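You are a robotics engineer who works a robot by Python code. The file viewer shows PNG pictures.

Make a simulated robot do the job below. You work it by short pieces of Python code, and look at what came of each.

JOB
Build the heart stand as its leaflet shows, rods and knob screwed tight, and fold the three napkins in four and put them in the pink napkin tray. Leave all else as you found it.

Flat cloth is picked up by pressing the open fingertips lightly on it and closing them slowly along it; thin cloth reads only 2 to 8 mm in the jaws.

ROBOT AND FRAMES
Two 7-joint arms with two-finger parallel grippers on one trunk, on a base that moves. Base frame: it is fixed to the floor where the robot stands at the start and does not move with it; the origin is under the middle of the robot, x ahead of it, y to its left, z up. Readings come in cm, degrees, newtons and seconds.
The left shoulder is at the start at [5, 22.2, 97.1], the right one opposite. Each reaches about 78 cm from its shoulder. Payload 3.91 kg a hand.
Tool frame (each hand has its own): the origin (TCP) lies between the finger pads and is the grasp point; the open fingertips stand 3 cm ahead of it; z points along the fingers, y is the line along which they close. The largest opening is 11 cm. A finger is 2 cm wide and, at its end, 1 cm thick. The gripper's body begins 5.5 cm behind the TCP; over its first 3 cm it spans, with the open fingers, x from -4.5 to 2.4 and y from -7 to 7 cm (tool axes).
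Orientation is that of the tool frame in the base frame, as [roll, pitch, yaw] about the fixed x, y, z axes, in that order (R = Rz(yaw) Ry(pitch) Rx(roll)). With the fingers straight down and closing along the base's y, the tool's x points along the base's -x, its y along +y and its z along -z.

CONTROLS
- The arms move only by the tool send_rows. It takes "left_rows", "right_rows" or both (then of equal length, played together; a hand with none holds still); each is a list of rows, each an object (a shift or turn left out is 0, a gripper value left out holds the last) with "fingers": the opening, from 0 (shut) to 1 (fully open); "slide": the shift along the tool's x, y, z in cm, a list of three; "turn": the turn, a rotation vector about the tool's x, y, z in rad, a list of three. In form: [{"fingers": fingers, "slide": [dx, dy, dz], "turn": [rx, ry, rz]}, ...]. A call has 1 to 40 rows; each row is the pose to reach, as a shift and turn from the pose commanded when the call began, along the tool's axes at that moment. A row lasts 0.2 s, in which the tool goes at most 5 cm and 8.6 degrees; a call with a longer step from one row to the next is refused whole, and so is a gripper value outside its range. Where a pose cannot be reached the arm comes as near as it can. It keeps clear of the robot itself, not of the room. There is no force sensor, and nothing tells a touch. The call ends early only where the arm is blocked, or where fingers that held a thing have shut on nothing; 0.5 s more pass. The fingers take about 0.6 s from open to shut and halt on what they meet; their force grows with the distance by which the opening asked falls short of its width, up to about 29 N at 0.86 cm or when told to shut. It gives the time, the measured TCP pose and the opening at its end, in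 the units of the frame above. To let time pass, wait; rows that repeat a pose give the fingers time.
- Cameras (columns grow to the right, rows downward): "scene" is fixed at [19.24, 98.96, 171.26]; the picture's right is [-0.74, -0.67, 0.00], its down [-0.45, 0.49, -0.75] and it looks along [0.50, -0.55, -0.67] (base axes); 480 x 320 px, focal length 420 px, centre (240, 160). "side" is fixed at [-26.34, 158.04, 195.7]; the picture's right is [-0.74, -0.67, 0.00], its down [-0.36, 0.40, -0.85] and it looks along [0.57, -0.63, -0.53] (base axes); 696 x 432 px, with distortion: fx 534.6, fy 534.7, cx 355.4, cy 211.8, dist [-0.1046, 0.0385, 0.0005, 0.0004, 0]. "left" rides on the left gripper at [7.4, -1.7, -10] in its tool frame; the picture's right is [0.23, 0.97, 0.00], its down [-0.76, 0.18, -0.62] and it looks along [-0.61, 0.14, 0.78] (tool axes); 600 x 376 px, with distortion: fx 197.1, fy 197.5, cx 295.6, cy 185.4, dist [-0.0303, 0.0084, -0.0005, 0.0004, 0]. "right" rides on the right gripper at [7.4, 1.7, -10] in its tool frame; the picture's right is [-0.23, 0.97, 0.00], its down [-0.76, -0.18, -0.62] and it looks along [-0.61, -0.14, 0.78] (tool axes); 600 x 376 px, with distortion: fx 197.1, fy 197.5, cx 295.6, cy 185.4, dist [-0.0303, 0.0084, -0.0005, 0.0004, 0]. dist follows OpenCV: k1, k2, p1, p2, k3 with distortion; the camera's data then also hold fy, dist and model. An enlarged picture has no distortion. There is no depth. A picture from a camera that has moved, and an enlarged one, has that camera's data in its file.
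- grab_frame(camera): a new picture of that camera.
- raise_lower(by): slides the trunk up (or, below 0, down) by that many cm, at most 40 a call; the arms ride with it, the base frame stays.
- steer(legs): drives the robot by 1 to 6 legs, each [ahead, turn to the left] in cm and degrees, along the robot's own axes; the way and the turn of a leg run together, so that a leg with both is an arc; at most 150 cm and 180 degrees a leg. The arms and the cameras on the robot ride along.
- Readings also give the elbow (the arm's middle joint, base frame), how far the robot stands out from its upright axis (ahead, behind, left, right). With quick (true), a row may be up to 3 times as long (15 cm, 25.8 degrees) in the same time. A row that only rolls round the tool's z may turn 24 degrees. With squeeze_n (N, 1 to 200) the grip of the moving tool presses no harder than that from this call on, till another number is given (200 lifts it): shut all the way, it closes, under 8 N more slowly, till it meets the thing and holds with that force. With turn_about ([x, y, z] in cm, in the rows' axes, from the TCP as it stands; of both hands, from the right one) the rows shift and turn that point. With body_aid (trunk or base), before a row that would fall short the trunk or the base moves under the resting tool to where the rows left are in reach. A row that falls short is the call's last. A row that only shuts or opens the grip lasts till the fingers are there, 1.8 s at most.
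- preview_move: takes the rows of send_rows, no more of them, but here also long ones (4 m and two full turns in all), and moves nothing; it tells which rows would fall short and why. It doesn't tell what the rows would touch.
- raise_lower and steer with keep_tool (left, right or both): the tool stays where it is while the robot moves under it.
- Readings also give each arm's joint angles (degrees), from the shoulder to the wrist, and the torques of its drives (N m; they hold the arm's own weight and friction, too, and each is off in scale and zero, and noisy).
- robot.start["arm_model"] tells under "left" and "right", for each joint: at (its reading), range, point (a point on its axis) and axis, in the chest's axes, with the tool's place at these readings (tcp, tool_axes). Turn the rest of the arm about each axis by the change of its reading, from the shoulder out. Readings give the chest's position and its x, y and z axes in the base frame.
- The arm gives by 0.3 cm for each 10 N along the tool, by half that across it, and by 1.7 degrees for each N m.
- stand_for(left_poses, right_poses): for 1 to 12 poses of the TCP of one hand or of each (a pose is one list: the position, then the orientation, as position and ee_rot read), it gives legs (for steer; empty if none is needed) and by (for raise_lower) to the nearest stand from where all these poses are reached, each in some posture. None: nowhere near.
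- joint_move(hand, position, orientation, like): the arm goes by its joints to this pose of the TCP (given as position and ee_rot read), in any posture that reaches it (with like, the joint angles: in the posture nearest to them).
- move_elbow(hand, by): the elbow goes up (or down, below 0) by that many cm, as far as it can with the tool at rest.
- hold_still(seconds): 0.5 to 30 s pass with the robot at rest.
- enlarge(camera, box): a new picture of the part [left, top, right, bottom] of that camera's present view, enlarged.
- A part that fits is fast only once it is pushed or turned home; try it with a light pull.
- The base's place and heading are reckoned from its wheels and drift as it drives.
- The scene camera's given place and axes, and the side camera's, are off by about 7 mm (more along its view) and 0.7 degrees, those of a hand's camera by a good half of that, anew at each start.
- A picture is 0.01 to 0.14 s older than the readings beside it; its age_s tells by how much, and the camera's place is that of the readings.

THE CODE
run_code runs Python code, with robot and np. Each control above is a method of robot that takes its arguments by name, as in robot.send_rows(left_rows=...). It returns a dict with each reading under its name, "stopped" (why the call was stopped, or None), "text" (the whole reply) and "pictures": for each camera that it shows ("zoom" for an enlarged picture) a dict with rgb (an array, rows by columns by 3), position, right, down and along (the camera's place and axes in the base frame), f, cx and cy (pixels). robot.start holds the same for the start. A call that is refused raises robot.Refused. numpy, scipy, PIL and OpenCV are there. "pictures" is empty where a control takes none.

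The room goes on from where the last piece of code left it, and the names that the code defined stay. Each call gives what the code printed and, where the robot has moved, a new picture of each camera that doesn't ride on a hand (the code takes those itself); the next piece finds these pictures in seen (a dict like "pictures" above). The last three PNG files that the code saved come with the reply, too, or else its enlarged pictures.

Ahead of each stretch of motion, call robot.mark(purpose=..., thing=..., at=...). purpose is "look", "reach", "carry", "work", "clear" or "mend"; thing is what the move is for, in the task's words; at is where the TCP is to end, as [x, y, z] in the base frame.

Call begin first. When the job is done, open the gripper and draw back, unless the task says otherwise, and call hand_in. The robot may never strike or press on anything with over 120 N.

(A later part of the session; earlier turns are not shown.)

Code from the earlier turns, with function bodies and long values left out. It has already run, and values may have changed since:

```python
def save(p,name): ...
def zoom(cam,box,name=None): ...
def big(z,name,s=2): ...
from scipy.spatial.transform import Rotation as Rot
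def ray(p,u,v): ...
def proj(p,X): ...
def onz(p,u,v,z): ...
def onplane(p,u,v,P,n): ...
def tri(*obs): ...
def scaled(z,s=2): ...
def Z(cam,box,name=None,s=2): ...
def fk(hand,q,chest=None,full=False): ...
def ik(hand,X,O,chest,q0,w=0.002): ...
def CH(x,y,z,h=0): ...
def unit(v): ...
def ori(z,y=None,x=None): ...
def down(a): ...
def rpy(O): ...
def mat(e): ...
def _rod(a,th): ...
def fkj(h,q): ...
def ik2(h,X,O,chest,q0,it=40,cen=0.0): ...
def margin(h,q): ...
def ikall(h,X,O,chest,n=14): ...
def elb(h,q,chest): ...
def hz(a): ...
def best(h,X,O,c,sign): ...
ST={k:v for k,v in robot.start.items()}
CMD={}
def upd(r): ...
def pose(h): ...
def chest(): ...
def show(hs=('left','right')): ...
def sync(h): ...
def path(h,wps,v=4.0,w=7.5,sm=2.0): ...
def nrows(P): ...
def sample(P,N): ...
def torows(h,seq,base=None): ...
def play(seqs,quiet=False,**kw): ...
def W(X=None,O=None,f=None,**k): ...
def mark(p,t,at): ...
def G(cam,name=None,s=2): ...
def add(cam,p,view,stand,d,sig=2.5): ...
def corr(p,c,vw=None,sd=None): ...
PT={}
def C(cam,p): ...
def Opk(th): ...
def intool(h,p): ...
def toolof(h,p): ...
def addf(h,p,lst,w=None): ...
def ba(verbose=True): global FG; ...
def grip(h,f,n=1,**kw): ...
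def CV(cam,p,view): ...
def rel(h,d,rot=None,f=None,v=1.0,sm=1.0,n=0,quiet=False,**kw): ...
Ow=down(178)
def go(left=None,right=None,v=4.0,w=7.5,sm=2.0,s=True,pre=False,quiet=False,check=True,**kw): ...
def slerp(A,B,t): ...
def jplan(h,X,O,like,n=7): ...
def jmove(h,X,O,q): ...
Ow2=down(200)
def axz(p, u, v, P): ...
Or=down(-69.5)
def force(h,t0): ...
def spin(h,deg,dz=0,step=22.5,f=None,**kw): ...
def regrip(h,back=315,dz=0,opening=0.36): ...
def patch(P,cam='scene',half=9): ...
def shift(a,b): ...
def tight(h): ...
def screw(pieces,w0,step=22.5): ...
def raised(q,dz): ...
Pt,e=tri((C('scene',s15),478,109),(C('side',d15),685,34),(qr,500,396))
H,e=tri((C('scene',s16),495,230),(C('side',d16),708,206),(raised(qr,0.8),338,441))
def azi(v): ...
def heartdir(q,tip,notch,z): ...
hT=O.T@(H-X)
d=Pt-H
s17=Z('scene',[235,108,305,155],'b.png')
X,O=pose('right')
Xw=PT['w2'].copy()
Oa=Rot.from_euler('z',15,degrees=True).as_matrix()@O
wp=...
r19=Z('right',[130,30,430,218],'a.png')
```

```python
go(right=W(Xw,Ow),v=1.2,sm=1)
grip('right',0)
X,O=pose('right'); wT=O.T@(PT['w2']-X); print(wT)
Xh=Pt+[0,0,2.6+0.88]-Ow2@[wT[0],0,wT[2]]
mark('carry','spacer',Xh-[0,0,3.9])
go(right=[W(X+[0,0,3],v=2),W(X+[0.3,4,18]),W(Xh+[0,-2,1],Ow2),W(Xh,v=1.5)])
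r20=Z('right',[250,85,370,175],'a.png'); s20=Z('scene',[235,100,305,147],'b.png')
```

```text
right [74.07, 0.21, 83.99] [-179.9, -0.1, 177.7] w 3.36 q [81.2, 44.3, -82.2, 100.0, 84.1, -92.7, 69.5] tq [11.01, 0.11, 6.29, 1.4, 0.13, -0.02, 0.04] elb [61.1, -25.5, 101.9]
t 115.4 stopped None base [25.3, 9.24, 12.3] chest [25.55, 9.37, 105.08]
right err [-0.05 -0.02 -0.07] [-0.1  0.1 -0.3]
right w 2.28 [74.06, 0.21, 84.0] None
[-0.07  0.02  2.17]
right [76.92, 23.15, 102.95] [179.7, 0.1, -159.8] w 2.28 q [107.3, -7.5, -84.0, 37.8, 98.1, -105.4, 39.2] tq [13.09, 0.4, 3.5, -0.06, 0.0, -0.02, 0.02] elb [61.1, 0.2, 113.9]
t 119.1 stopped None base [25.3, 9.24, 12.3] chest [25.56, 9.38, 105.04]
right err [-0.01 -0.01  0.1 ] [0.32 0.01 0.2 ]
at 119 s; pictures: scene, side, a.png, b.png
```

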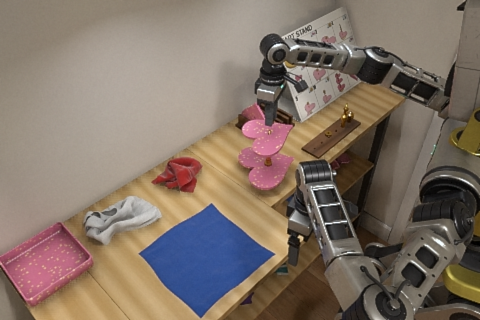

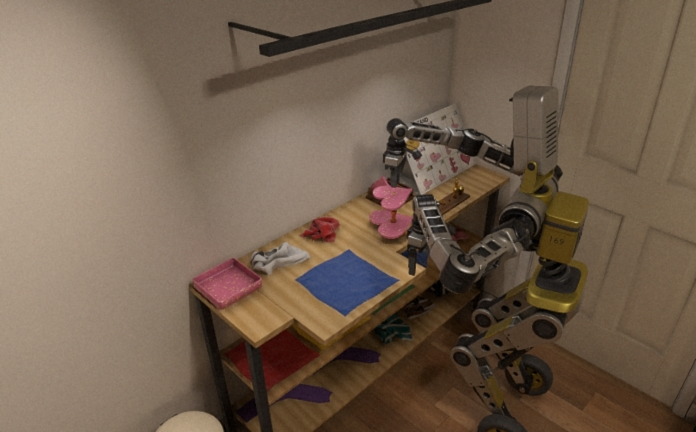

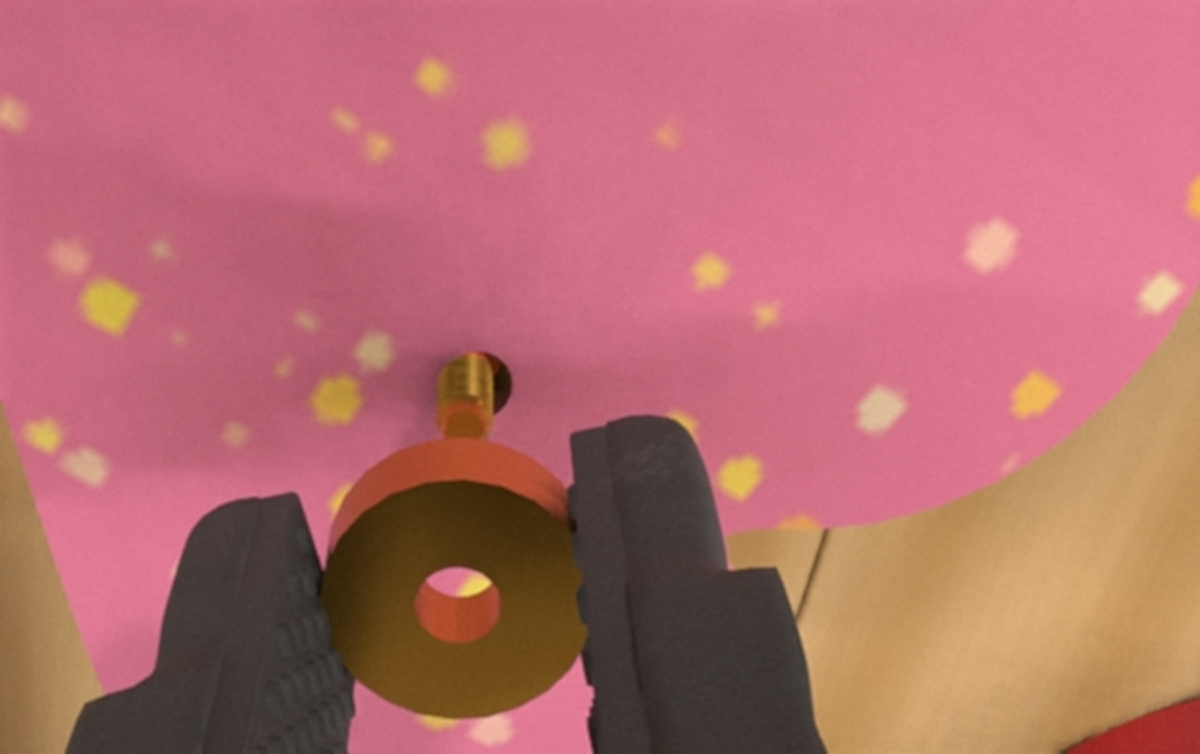

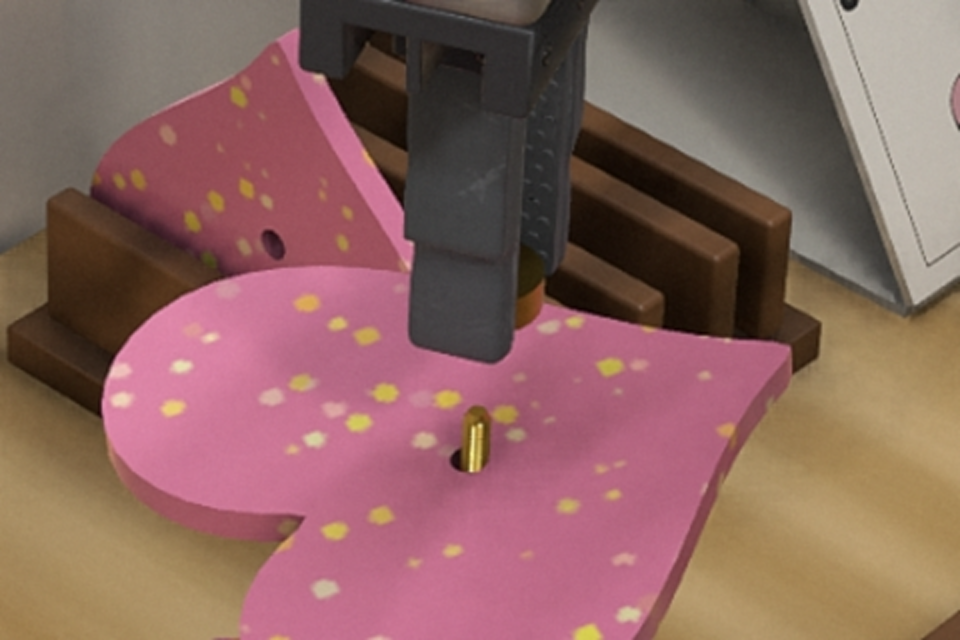

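```python
X,O=pose('right'); q=C('right',r20)
wh=onz(q,458,604,X[2]-wT[2]); pt=onz(q,464,424,Pt[2]); pt2,e=tri((q,464,424),(C('scene',s20),477,412)); print(wh,pt,pt2,e)
d=(pt+pt2)/2-wh; d[2]=0; print(d)
if np.linalg.norm(d)<0.25:
    Xc=CMD['right'][0]+d
    go(right=[W(Xc+[0,0,-2.3],v=1.2),W(Xc+[0,0,-3.4],v=0.35)],s=False,sm=1)
    r21=Z('right',[250,85,370,175],'a.png'); s21=Z('scene',[235,100,305,147],'b.png')
```

```text
[ 76.93  23.18 100.78] [76.87 23.21 97.2 ] [76.91 23.22 97.2 ] [0.04 0.04]
[-0.04  0.04  0.  ]
right [76.84, 23.25, 99.48] [179.7, 0.1, -159.8] w 2.28 q [104.5, -4.8, -87.4, 44.4, 99.4, -100.9, 42.3] tq [13.44, 0.83, 4.62, -0.31, 0.04, 0.03, -0.03] elb [62.1, -0.9, 112.6]
t 120.8 stopped None base [25.3, 9.24, 12.3] chest [25.56, 9.38, 105.1]
right err [-0.06  0.06  0.03] [0.32 0.01 0.2 ]
at 121 s; pictures: scene, side, a.png, b.png
```

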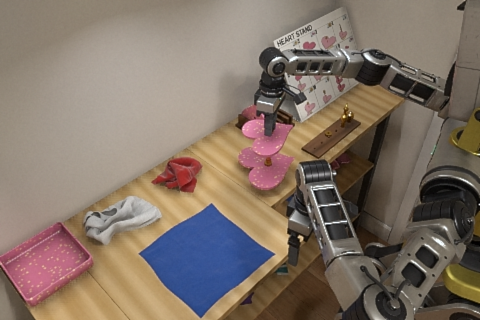

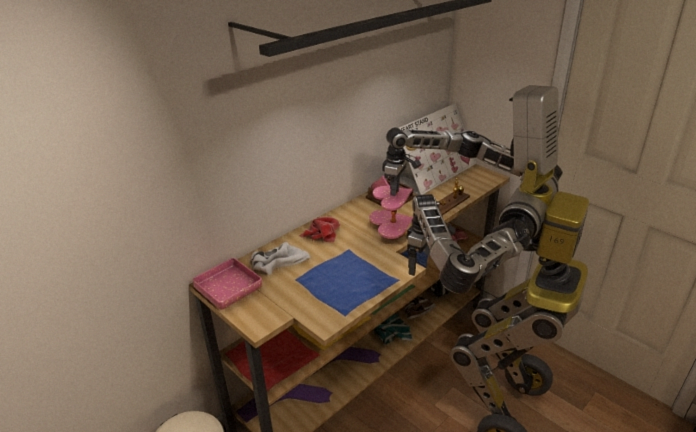

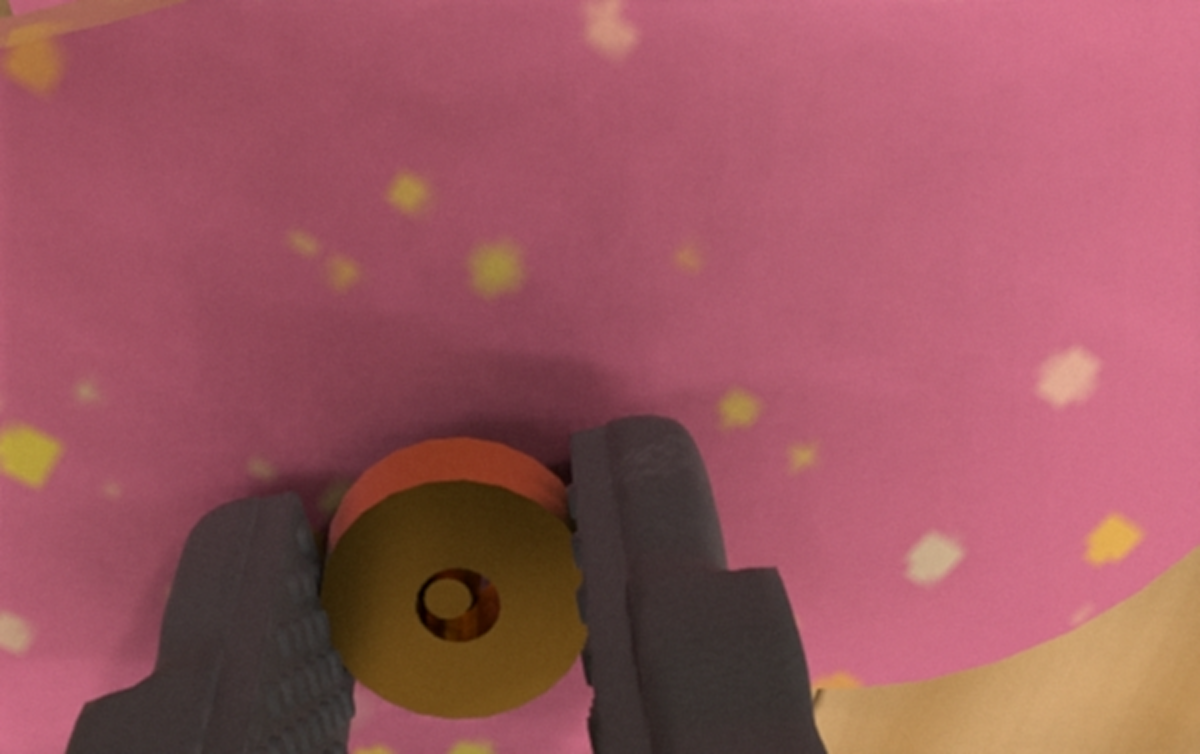

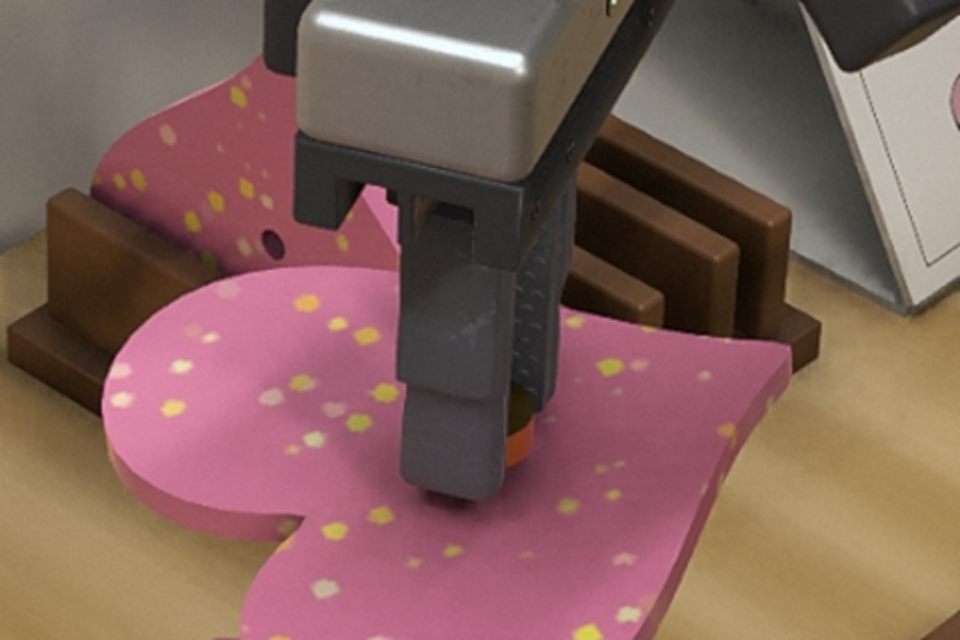

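```python
rel('right',[0.02,-0.05,-0.48],v=0.3)
mark('clear','spacer',pose('right')[0]+[0,0,9])
grip('right',0.36)
upd(robot.raise_lower(by=9)); show('right')
X,O=pose('right'); Xr=PT['sr_col'].copy(); Xr[2]=86.0
mark('reach','short rod',Xr)
go(right=[W([74.5,4,104],slerp(O,Or,0.5),f=0.38),W(Xr+[0,0,10],Or),W(Xr+[0,0,4],v=2.5)])
r22=Z('right',[190,30,430,190],'a.png'); s22=Z('scene',[235,108,305,155],'b.png'); d22=Z('side',[375,185,415,210],'c.png')
print(proj(C('right',r22),[PT['sr_col'],PT['sr_tip'],PT['knob']]))
```

```text
right [76.91, 23.18, 99.09] [179.7, 0.1, -159.9] w 2.28 q [104.1, -4.5, -87.5, 44.9, 99.2, -100.6, 42.5] tq [12.88, -0.49, 4.56, -0.23, -0.02, 0.04, 0.02] elb [62.2, -1.1, 112.4]
t 121.6 stopped None base [25.3, 9.24, 12.3] chest [25.55, 9.37, 105.11]
right err [-0.01  0.04  0.12] [0.32 0.01 0.1 ]
right w 3.99 [76.82, 23.14, 99.06] None
right [76.83, 23.19, 107.91] [179.7, 0.1, -159.9] w 3.99 q [104.3, -4.3, -88.1, 45.3, 99.8, -100.3, 42.7] tq [14.72, 0.88, 4.84, -0.73, 0.16, -0.1, 0.01] elb [62.2, -1.2, 121.3]
t 124.2 stopped None base [25.3, 9.24, 12.3] chest [25.56, 9.38, 113.95]
right [72.18, -12.13, 90.25] [179.9, 0.0, -69.3] w 4.29 q [84.0, 66.3, -92.1, 108.6, 85.3, -83.7, -56.0] tq [8.45, -0.46, 6.19, 0.55, 0.03, -0.13, 0.0] elb [54.0, -34.3, 112.6]
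t 128.1 stopped None base [25.3, 9.24, 12.3] chest [25.55, 9.38, 114.15]
right err [ 0.12 -0.09  0.25] [-0.04  0.09  0.2 ]
[[524.82 621.23]
 [522.87 705.12]
 [564.83 293.71]]
at 128 s; pictures: scene, side, a.png, b.png, c.png
```

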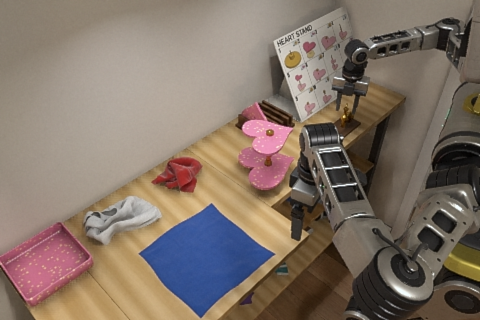

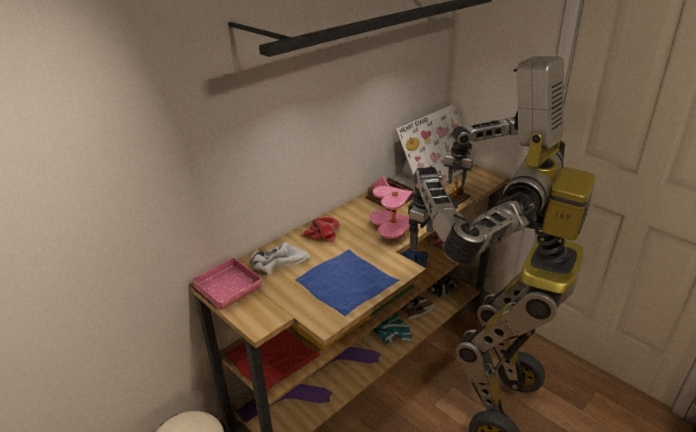

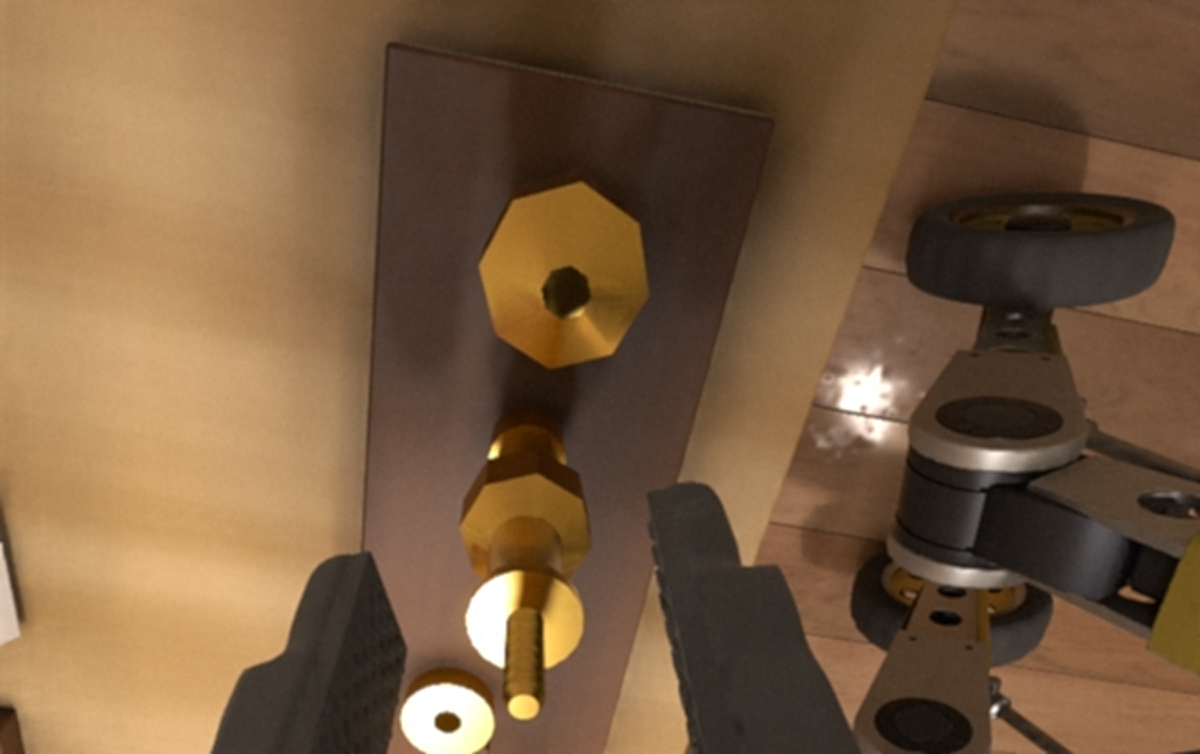

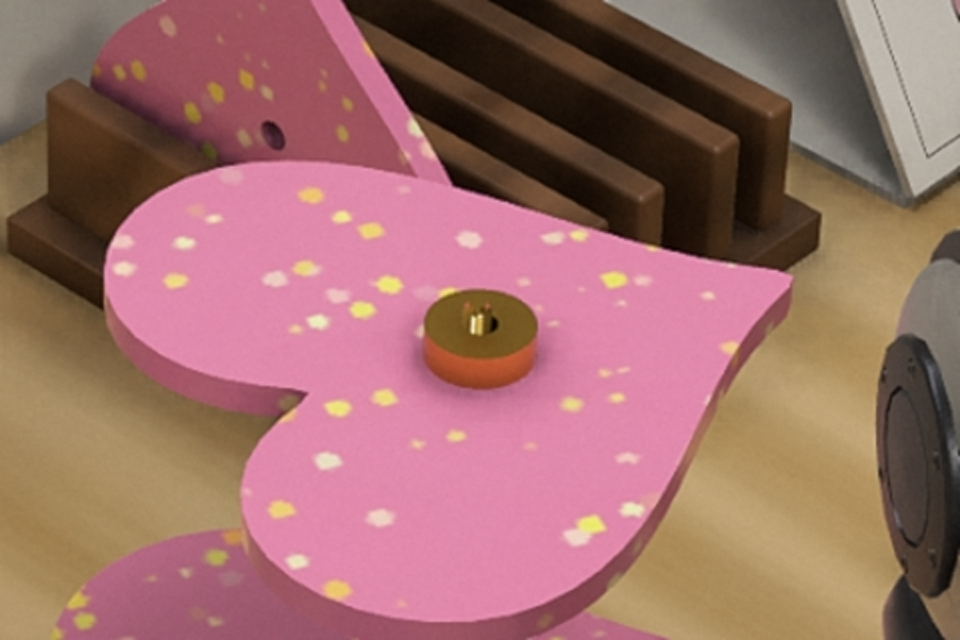

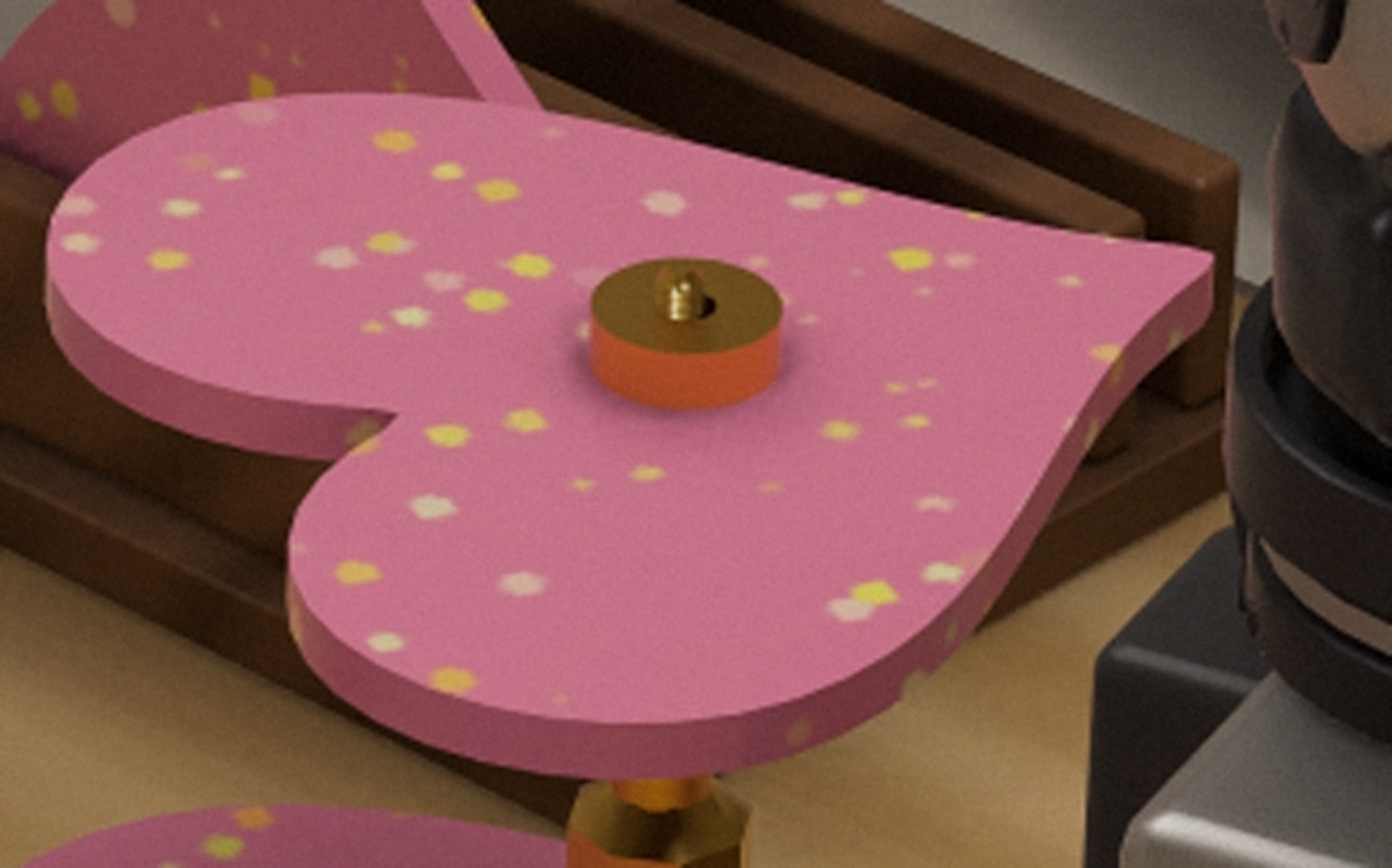

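```python
go(right=W(Xr,Or),v=1.5,sm=1)
grip('right',0)
X,O=pose('right'); rT=O.T@(np.r_[PT['sr_col'][:2],PT['board_fl_top'][2]]-X); print('rod foot in tool',rT)
Os=down(42); Xh=np.array([76.96,23.2,Pt[2]+1.7])-Os@[rT[0],0,rT[2]]
mark('carry','short rod',Xh-[0,0,2])
go(right=[W(X+[0,0,3],v=1.5),W(X+[0,2,12],slerp(O,Os,0.1)),W([75,8,105.5],slerp(O,Os,0.7)),W(Xh+[0,-2,1.3],Os),W(Xh,v=1.5)])
r23=Z('right',[250,85,370,190],'a.png'); s23=Z('scene',[245,108,295,141],'b.png'); d23=Z('side',[375,180,415,205],'c.png')
```

```text
right [72.03, -12.06, 86.02] [179.9, 0.0, -69.3] w 4.29 q [78.9, 65.1, -93.9, 106.9, 81.4, -78.2, -55.7] tq [8.73, 0.74, 5.85, 1.36, 0.09, -0.1, 0.03] elb [54.3, -33.9, 111.3]
t 129.3 stopped None base [25.3, 9.24, 12.3] chest [25.55, 9.38, 114.15]
right err [-0.03 -0.02  0.02] [-0.04  0.09  0.2 ]
right w 2.31 [72.03, -12.07, 86.02] None
rod foot in tool [-0.02 -0.04  5.08]
right [76.94, 23.3, 103.89] [179.7, -0.1, 42.0] w 2.31 q [98.2, -3.3, -85.1, 48.8, 93.0, -98.8, -157.2] tq [14.9, -0.05, 5.17, 0.62, 0.08, 0.07, -0.08] elb [62.9, -1.6, 118.4]
t 134.7 stopped None base [25.3, 9.24, 12.3] chest [25.56, 9.38, 114.02]
right err [-0.03  0.09 -0.09] [-0.16 -0.28 -0.  ]
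at 135 s; pictures: scene, side, a.png, b.png, c.png
```

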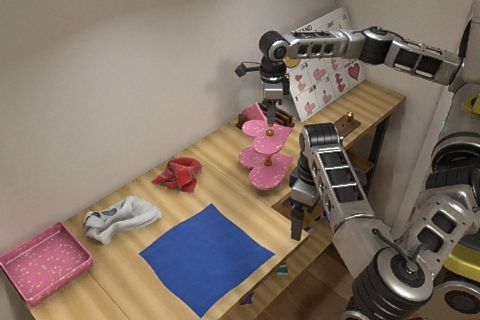

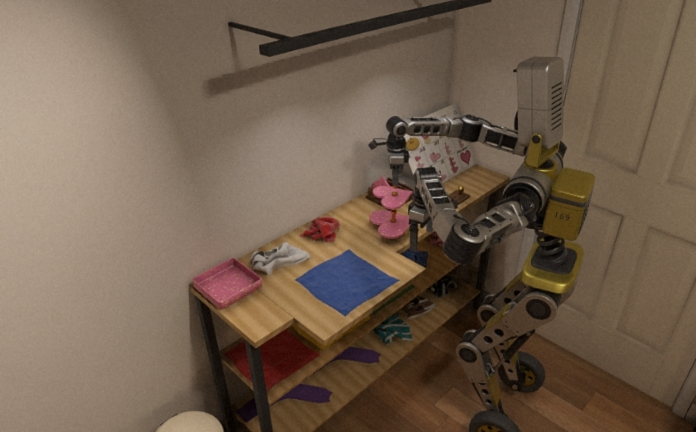

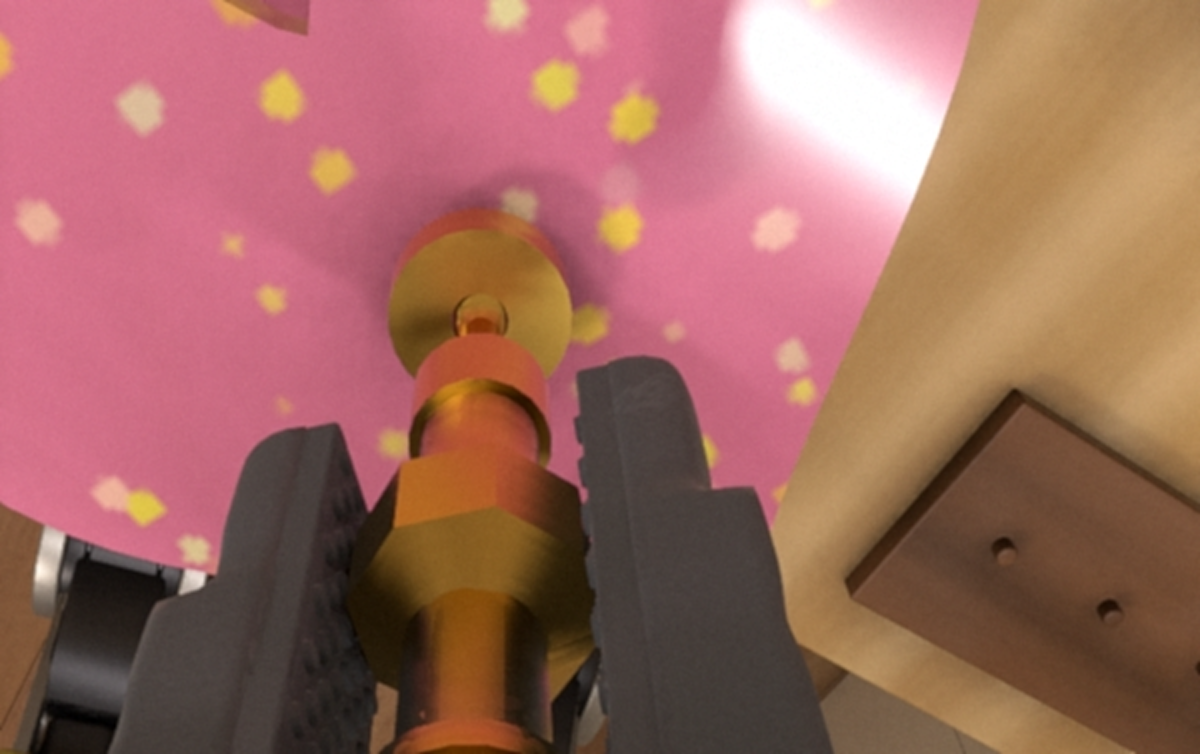

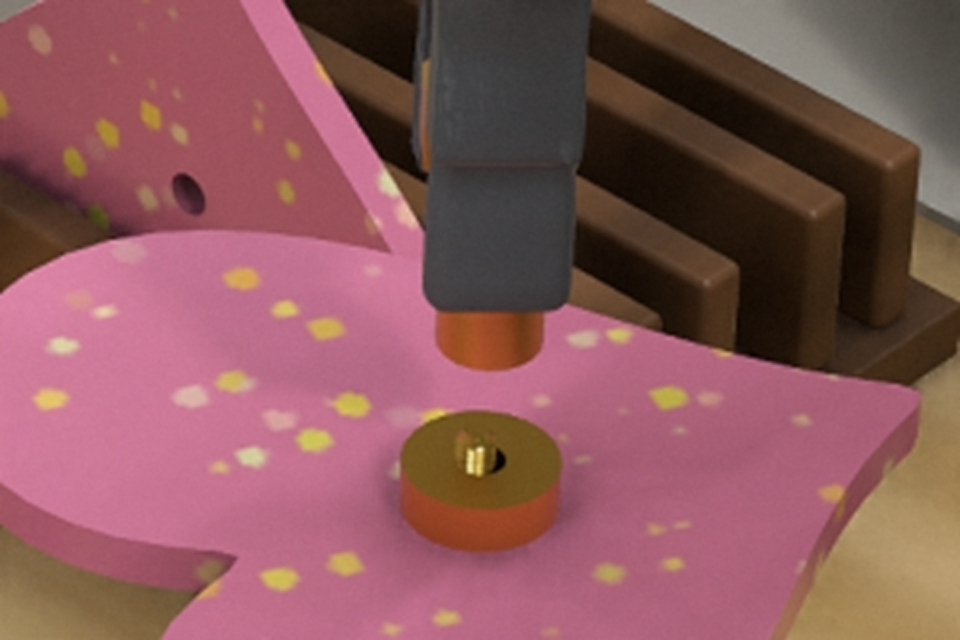

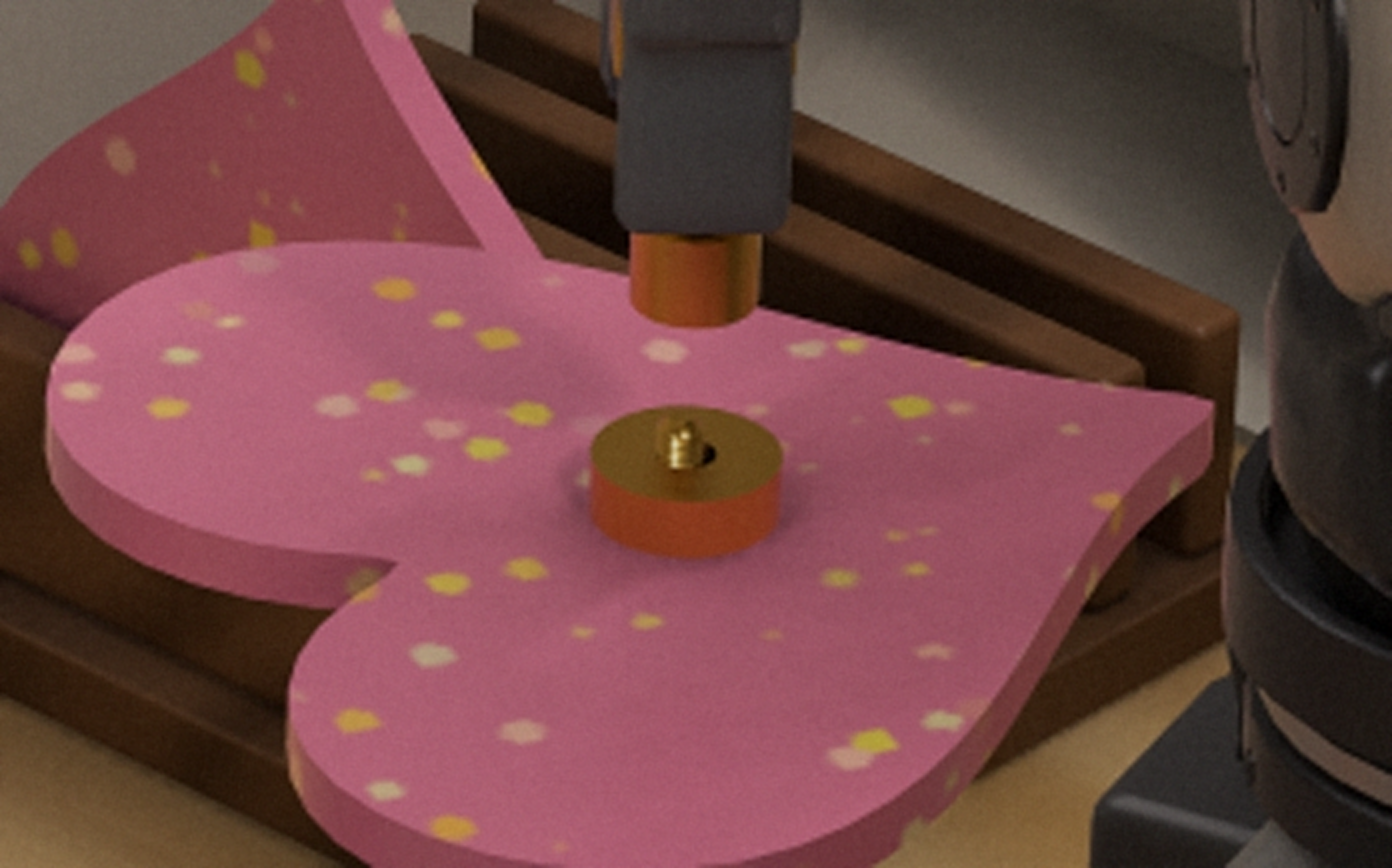

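```python
qs=C('scene',s23); qr=C('right',r23); qd=C('side',d23)
F,e=tri((qs,489,338),(qr,481,396),(qd,694,296)); print('foot',F,e)
Pn,e=tri((qs,476,459),(qr,481,317),(qd,680,453)); print('pin',Pn,e)
X,O=pose('right'); print('foot expected',X+O@rT)
d=Pn-F; print(d)
if np.linalg.norm(d[:2])<0.3:
    Xc=CMD['right'][0]+[d[0],d[1],0]; T0=ST['right_joint torques']
    go(right=[W(Xc+[0,0,-1.0],v=0.8),W(Xc+[0,0,-1.95],v=0.3)],s=False,sm=1)
    r24=Z('right',[250,85,370,190],'a.png'); d24=Z('side',[375,180,415,205],'c.png')
```

```text
foot [76.92 23.14 98.88] [0.05 0.08 0.04]
pin [76.98 23.2  96.64] [0.03 0.05 0.02]
foot expected [76.92 23.3  98.81]
[ 0.06  0.06 -2.24]
right [76.98, 23.26, 102.03] [179.8, -0.1, 41.9] w 2.34 q [96.2, -2.7, -85.5, 50.2, 91.8, -97.2, -156.6] tq [13.88, -1.05, 4.73, 0.12, 0.03, 0.09, -0.14] elb [63.2, -1.8, 117.4]
t 136.1 stopped None base [25.3, 9.23, 12.3] chest [25.56, 9.35, 114.02]
right err [-0.05 -0.02  0.  ] [-0.08 -0.21 -0.1 ]
at 136 s; pictures: scene, side, a.png, c.png
```

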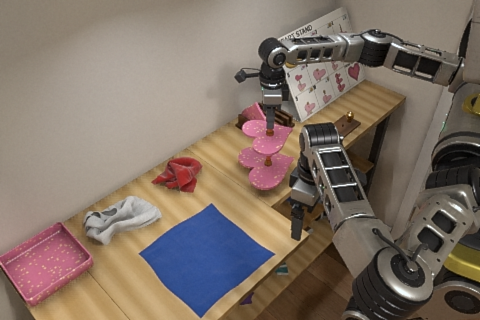

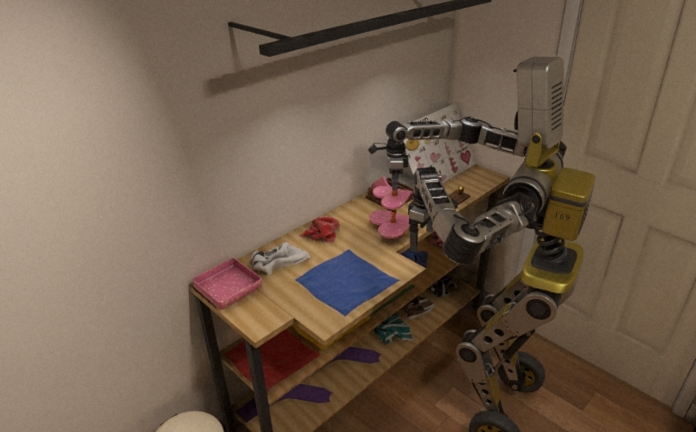

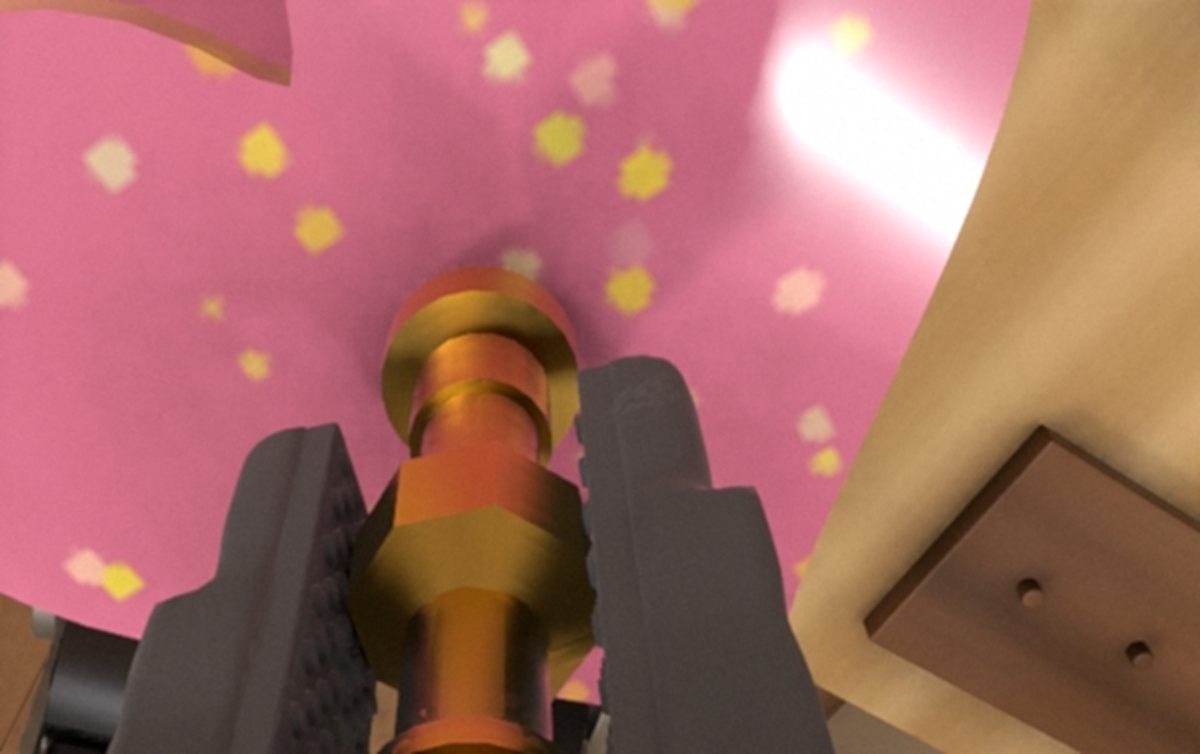

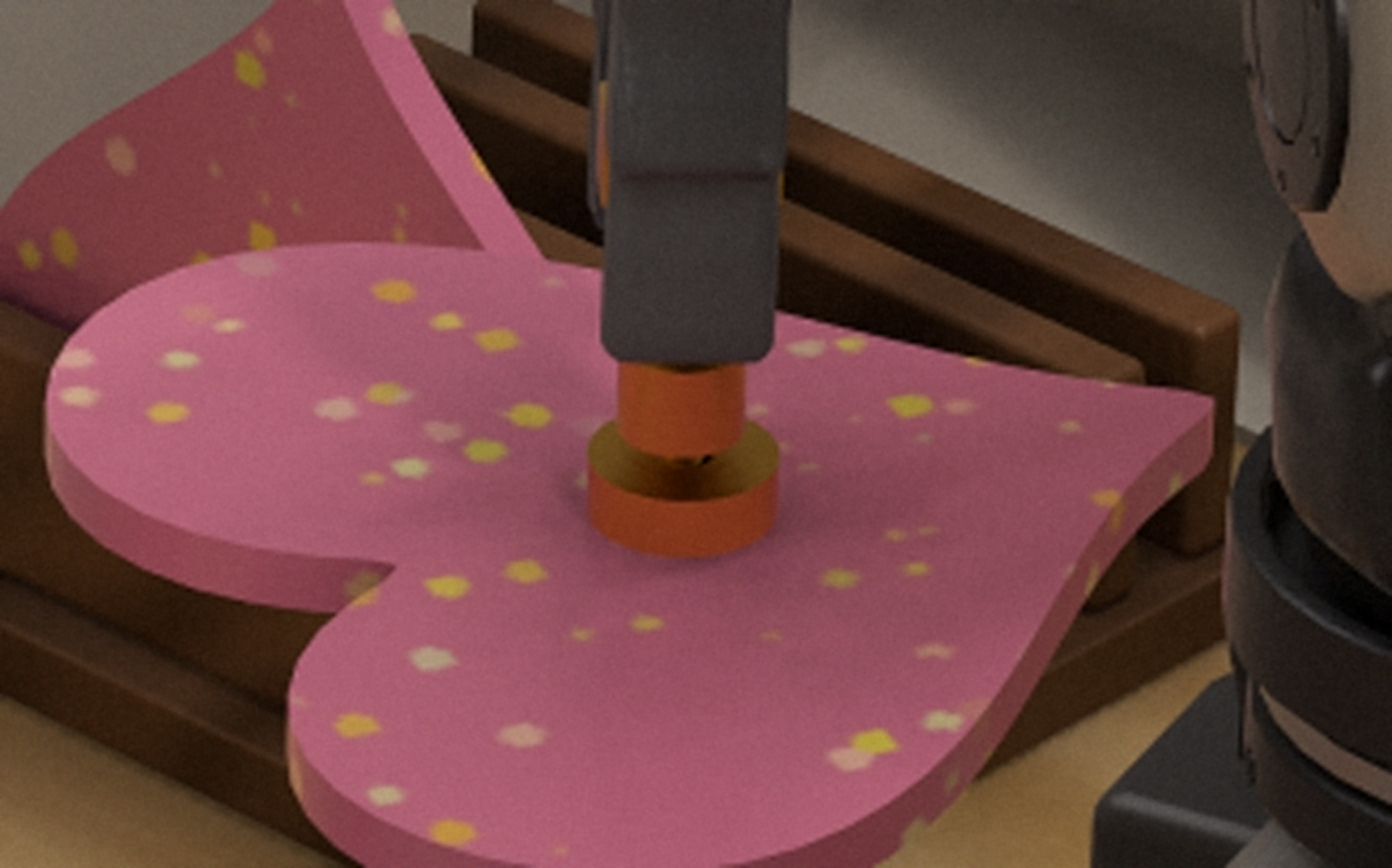

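```python
mark('work','short rod',pose('right')[0]-[0,0,0.4])
rel('right',[0,0,-0.14],v=0.25,quiet=True); print(ST['right_position'])
spin('right',315,0.08)
rel('right',[0,0,0.36],v=0.4)
d24=Z('side',[375,180,415,205],'c.png')
```

```text
[76.98, 23.26, 102.03]
spin 315 -> [76.94, 23.29, 101.94] J7 158.1 w 2.31 tq [12.16, -1.49, 4.98, 0.47, 0.13, 0.64, 0.01] err [-0.09  0.01  0.13] [-0.2  -0.09  0.  ] None
right [76.96, 23.31, 101.95] [-180.0, 0.3, 87.0] w 2.31 q [98.2, -2.9, -90.3, 49.8, 96.6, -95.0, 158.0] tq [15.93, -1.58, 5.28, -1.22, 0.1, 0.43, -0.01] elb [63.0, -1.7, 118.3]
t 140.7 stopped None base [25.3, 9.23, 12.3] chest [25.56, 9.35, 114.15]
right err [-0.07  0.03 -0.22] [-0.3   0.02 -0.  ]
at 141 s; pictures: scene, side, c.png
```

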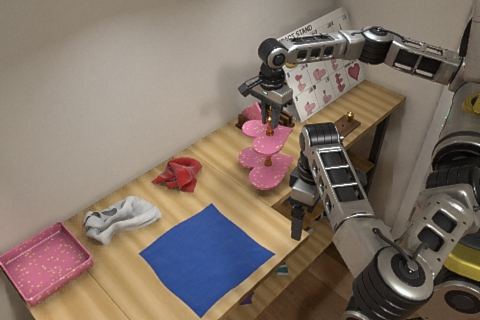

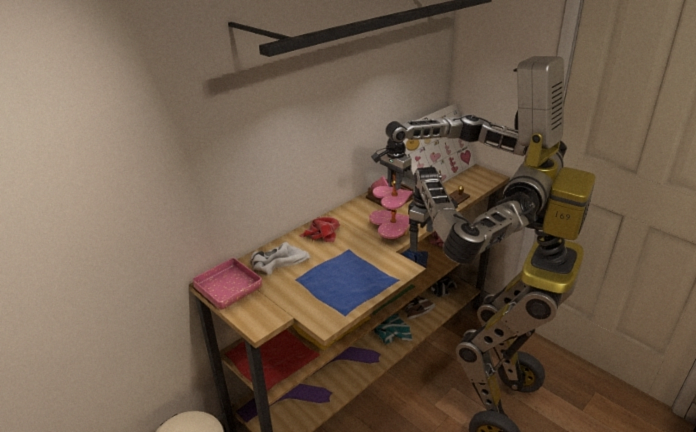

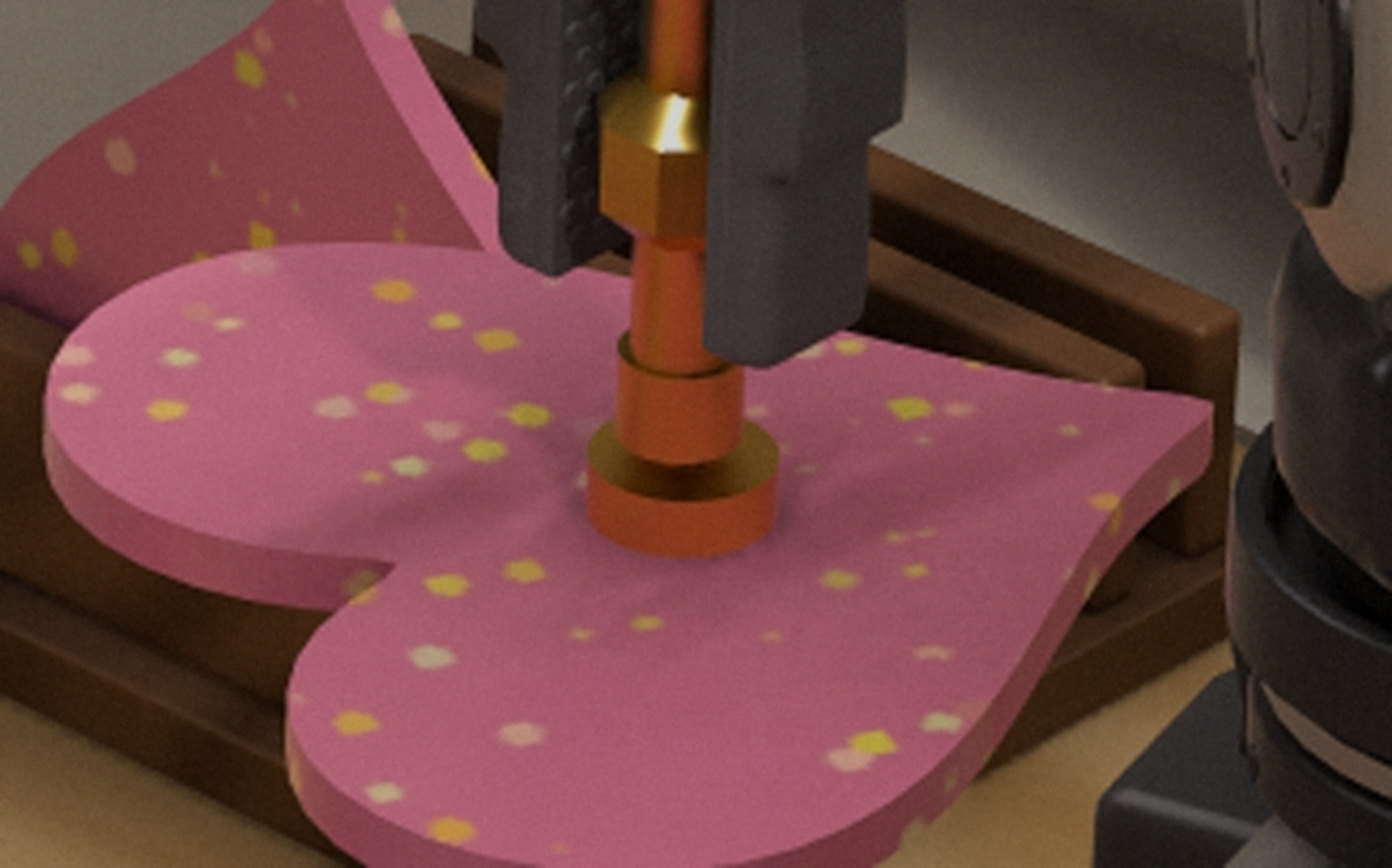

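```python
PW=np.array([74.0,28.0,95.85]); p0=patch(PW)
regrip('right',315,0.16); spin('right',315,0.088)
regrip('right'); spin('right',315,0.088)
regrip('right'); done=screw([225,90],2.34)
if not done:
    regrip('right'); done=screw([90,45,45,22,22,22,22,22],2.34)
d24=Z('side',[375,180,415,205],'c.png'); r24=Z('right',[250,85,370,190],'a.png')
```

```text
right w 3.93 [76.94, 23.34, 102.05] None
spin -315 -> [76.92, 23.34, 101.93] J7 -156.8 w 3.93 tq [13.39, -0.29, 5.3, 0.28, -0.02, 0.02, -0.05] err [-0.11  0.06 -0.08] [-0.16 -0.28  0.3 ] None
right w 2.34 [76.99, 23.27, 101.91] None
spin 315 -> [76.95, 23.3, 101.83] J7 158.4 w 2.34 tq [14.17, -1.38, 5.31, -0.14, 0.01, 0.54, 0.08] err [-0.08  0.02 -0.09] [-0.21 -0.09 -0.2 ] None
right w 3.93 [76.94, 23.36, 101.84] None
spin -315 -> [77.01, 23.31, 101.88] J7 -156.9 w 3.93 tq [13.69, -0.44, 4.58, 0.99, 0.02, -0.03, 0.04] err [-0.02  0.03 -0.04] [-0.07 -0.07  0.1 ] None
right w 2.31 [77.01, 23.29, 101.88] None
spin 315 -> [76.94, 23.35, 101.81] J7 158.4 w 2.31 tq [13.8, -1.18, 5.21, -0.05, 0.26, 0.67, 0.06] err [-0.09  0.07 -0.02] [-0.4  -0.08 -0.3 ] None
right w 3.99 [76.93, 23.4, 101.81] None
spin -315 -> [76.94, 23.38, 101.77] J7 -156.8 w 3.99 tq [14.79, -0.12, 4.98, -0.35, -0.08, 0.01, -0.07] err [-0.09  0.1  -0.06] [-0.08 -0.21  0.2 ] None
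right w 2.31 [77.02, 23.31, 101.79] None
spin 225 -> [76.85, 23.31, 101.76] J7 68.0 w 2.31 tq [14.02, -1.11, 5.63, 0.19, -0.17, 0.89, -0.01] err [-0.18  0.03 -0.01] [-0.4   0.02  0.4 ] None
   plate shift (0.10012279879994838, 0.94)
spin 90 -> [76.94, 23.36, 101.72] J7 158.3 w 2.31 tq [14.89, -1.17, 5.33, 0.46, 0.06, 0.57, -0.03] err [-0.09  0.08 -0.02] [-0.1   0.01 -0.1 ] None
   plate shift (0.02629353511670587, 1.0)
right w 3.9 [76.93, 23.37, 101.72] None
spin -315 -> [76.97, 23.32, 101.7] J7 -156.7 w 3.9 tq [14.32, -0.76, 5.06, 0.07, -0.01, -0.03, -0.06] err [-0.06  0.04 -0.04] [-0.22 -0.2  -0.  ] None
right w 2.31 [77.0, 23.3, 101.72] None
spin 90 -> [77.01, 23.2, 101.71] J7 -66.9 w 2.31 tq [13.53, -2.22, 5.75, 0.33, 0.31, 0.51, 0.04] err [-0.02 -0.08 -0.01] [-0.36 -0.05 -0.  ] None
   plate shift (0.0788806053501176, 0.97)
spin 45 -> [76.95, 23.22, 101.71] J7 -21.6 w 2.31 tq [14.53, -1.7, 5.41, 0.11, 0.19, 0.69, 0.06] err [-0.08 -0.06  0.  ] [-0.5   0.03 -0.3 ] None
   plate shift (0.04157372935320587, 0.99)
spin 45 -> [76.78, 23.3, 101.69] J7 23.6 w 2.31 tq [14.27, -0.38, 4.98, -0.57, -0.54, 0.66, 0.12] err [-0.25  0.02 -0.  ] [-0.21  0.08  0.  ] None
   plate shift (0.19410969681309775, 0.94)
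   resistance
at 173 s; pictures: scene, side, c.png, a.png
```

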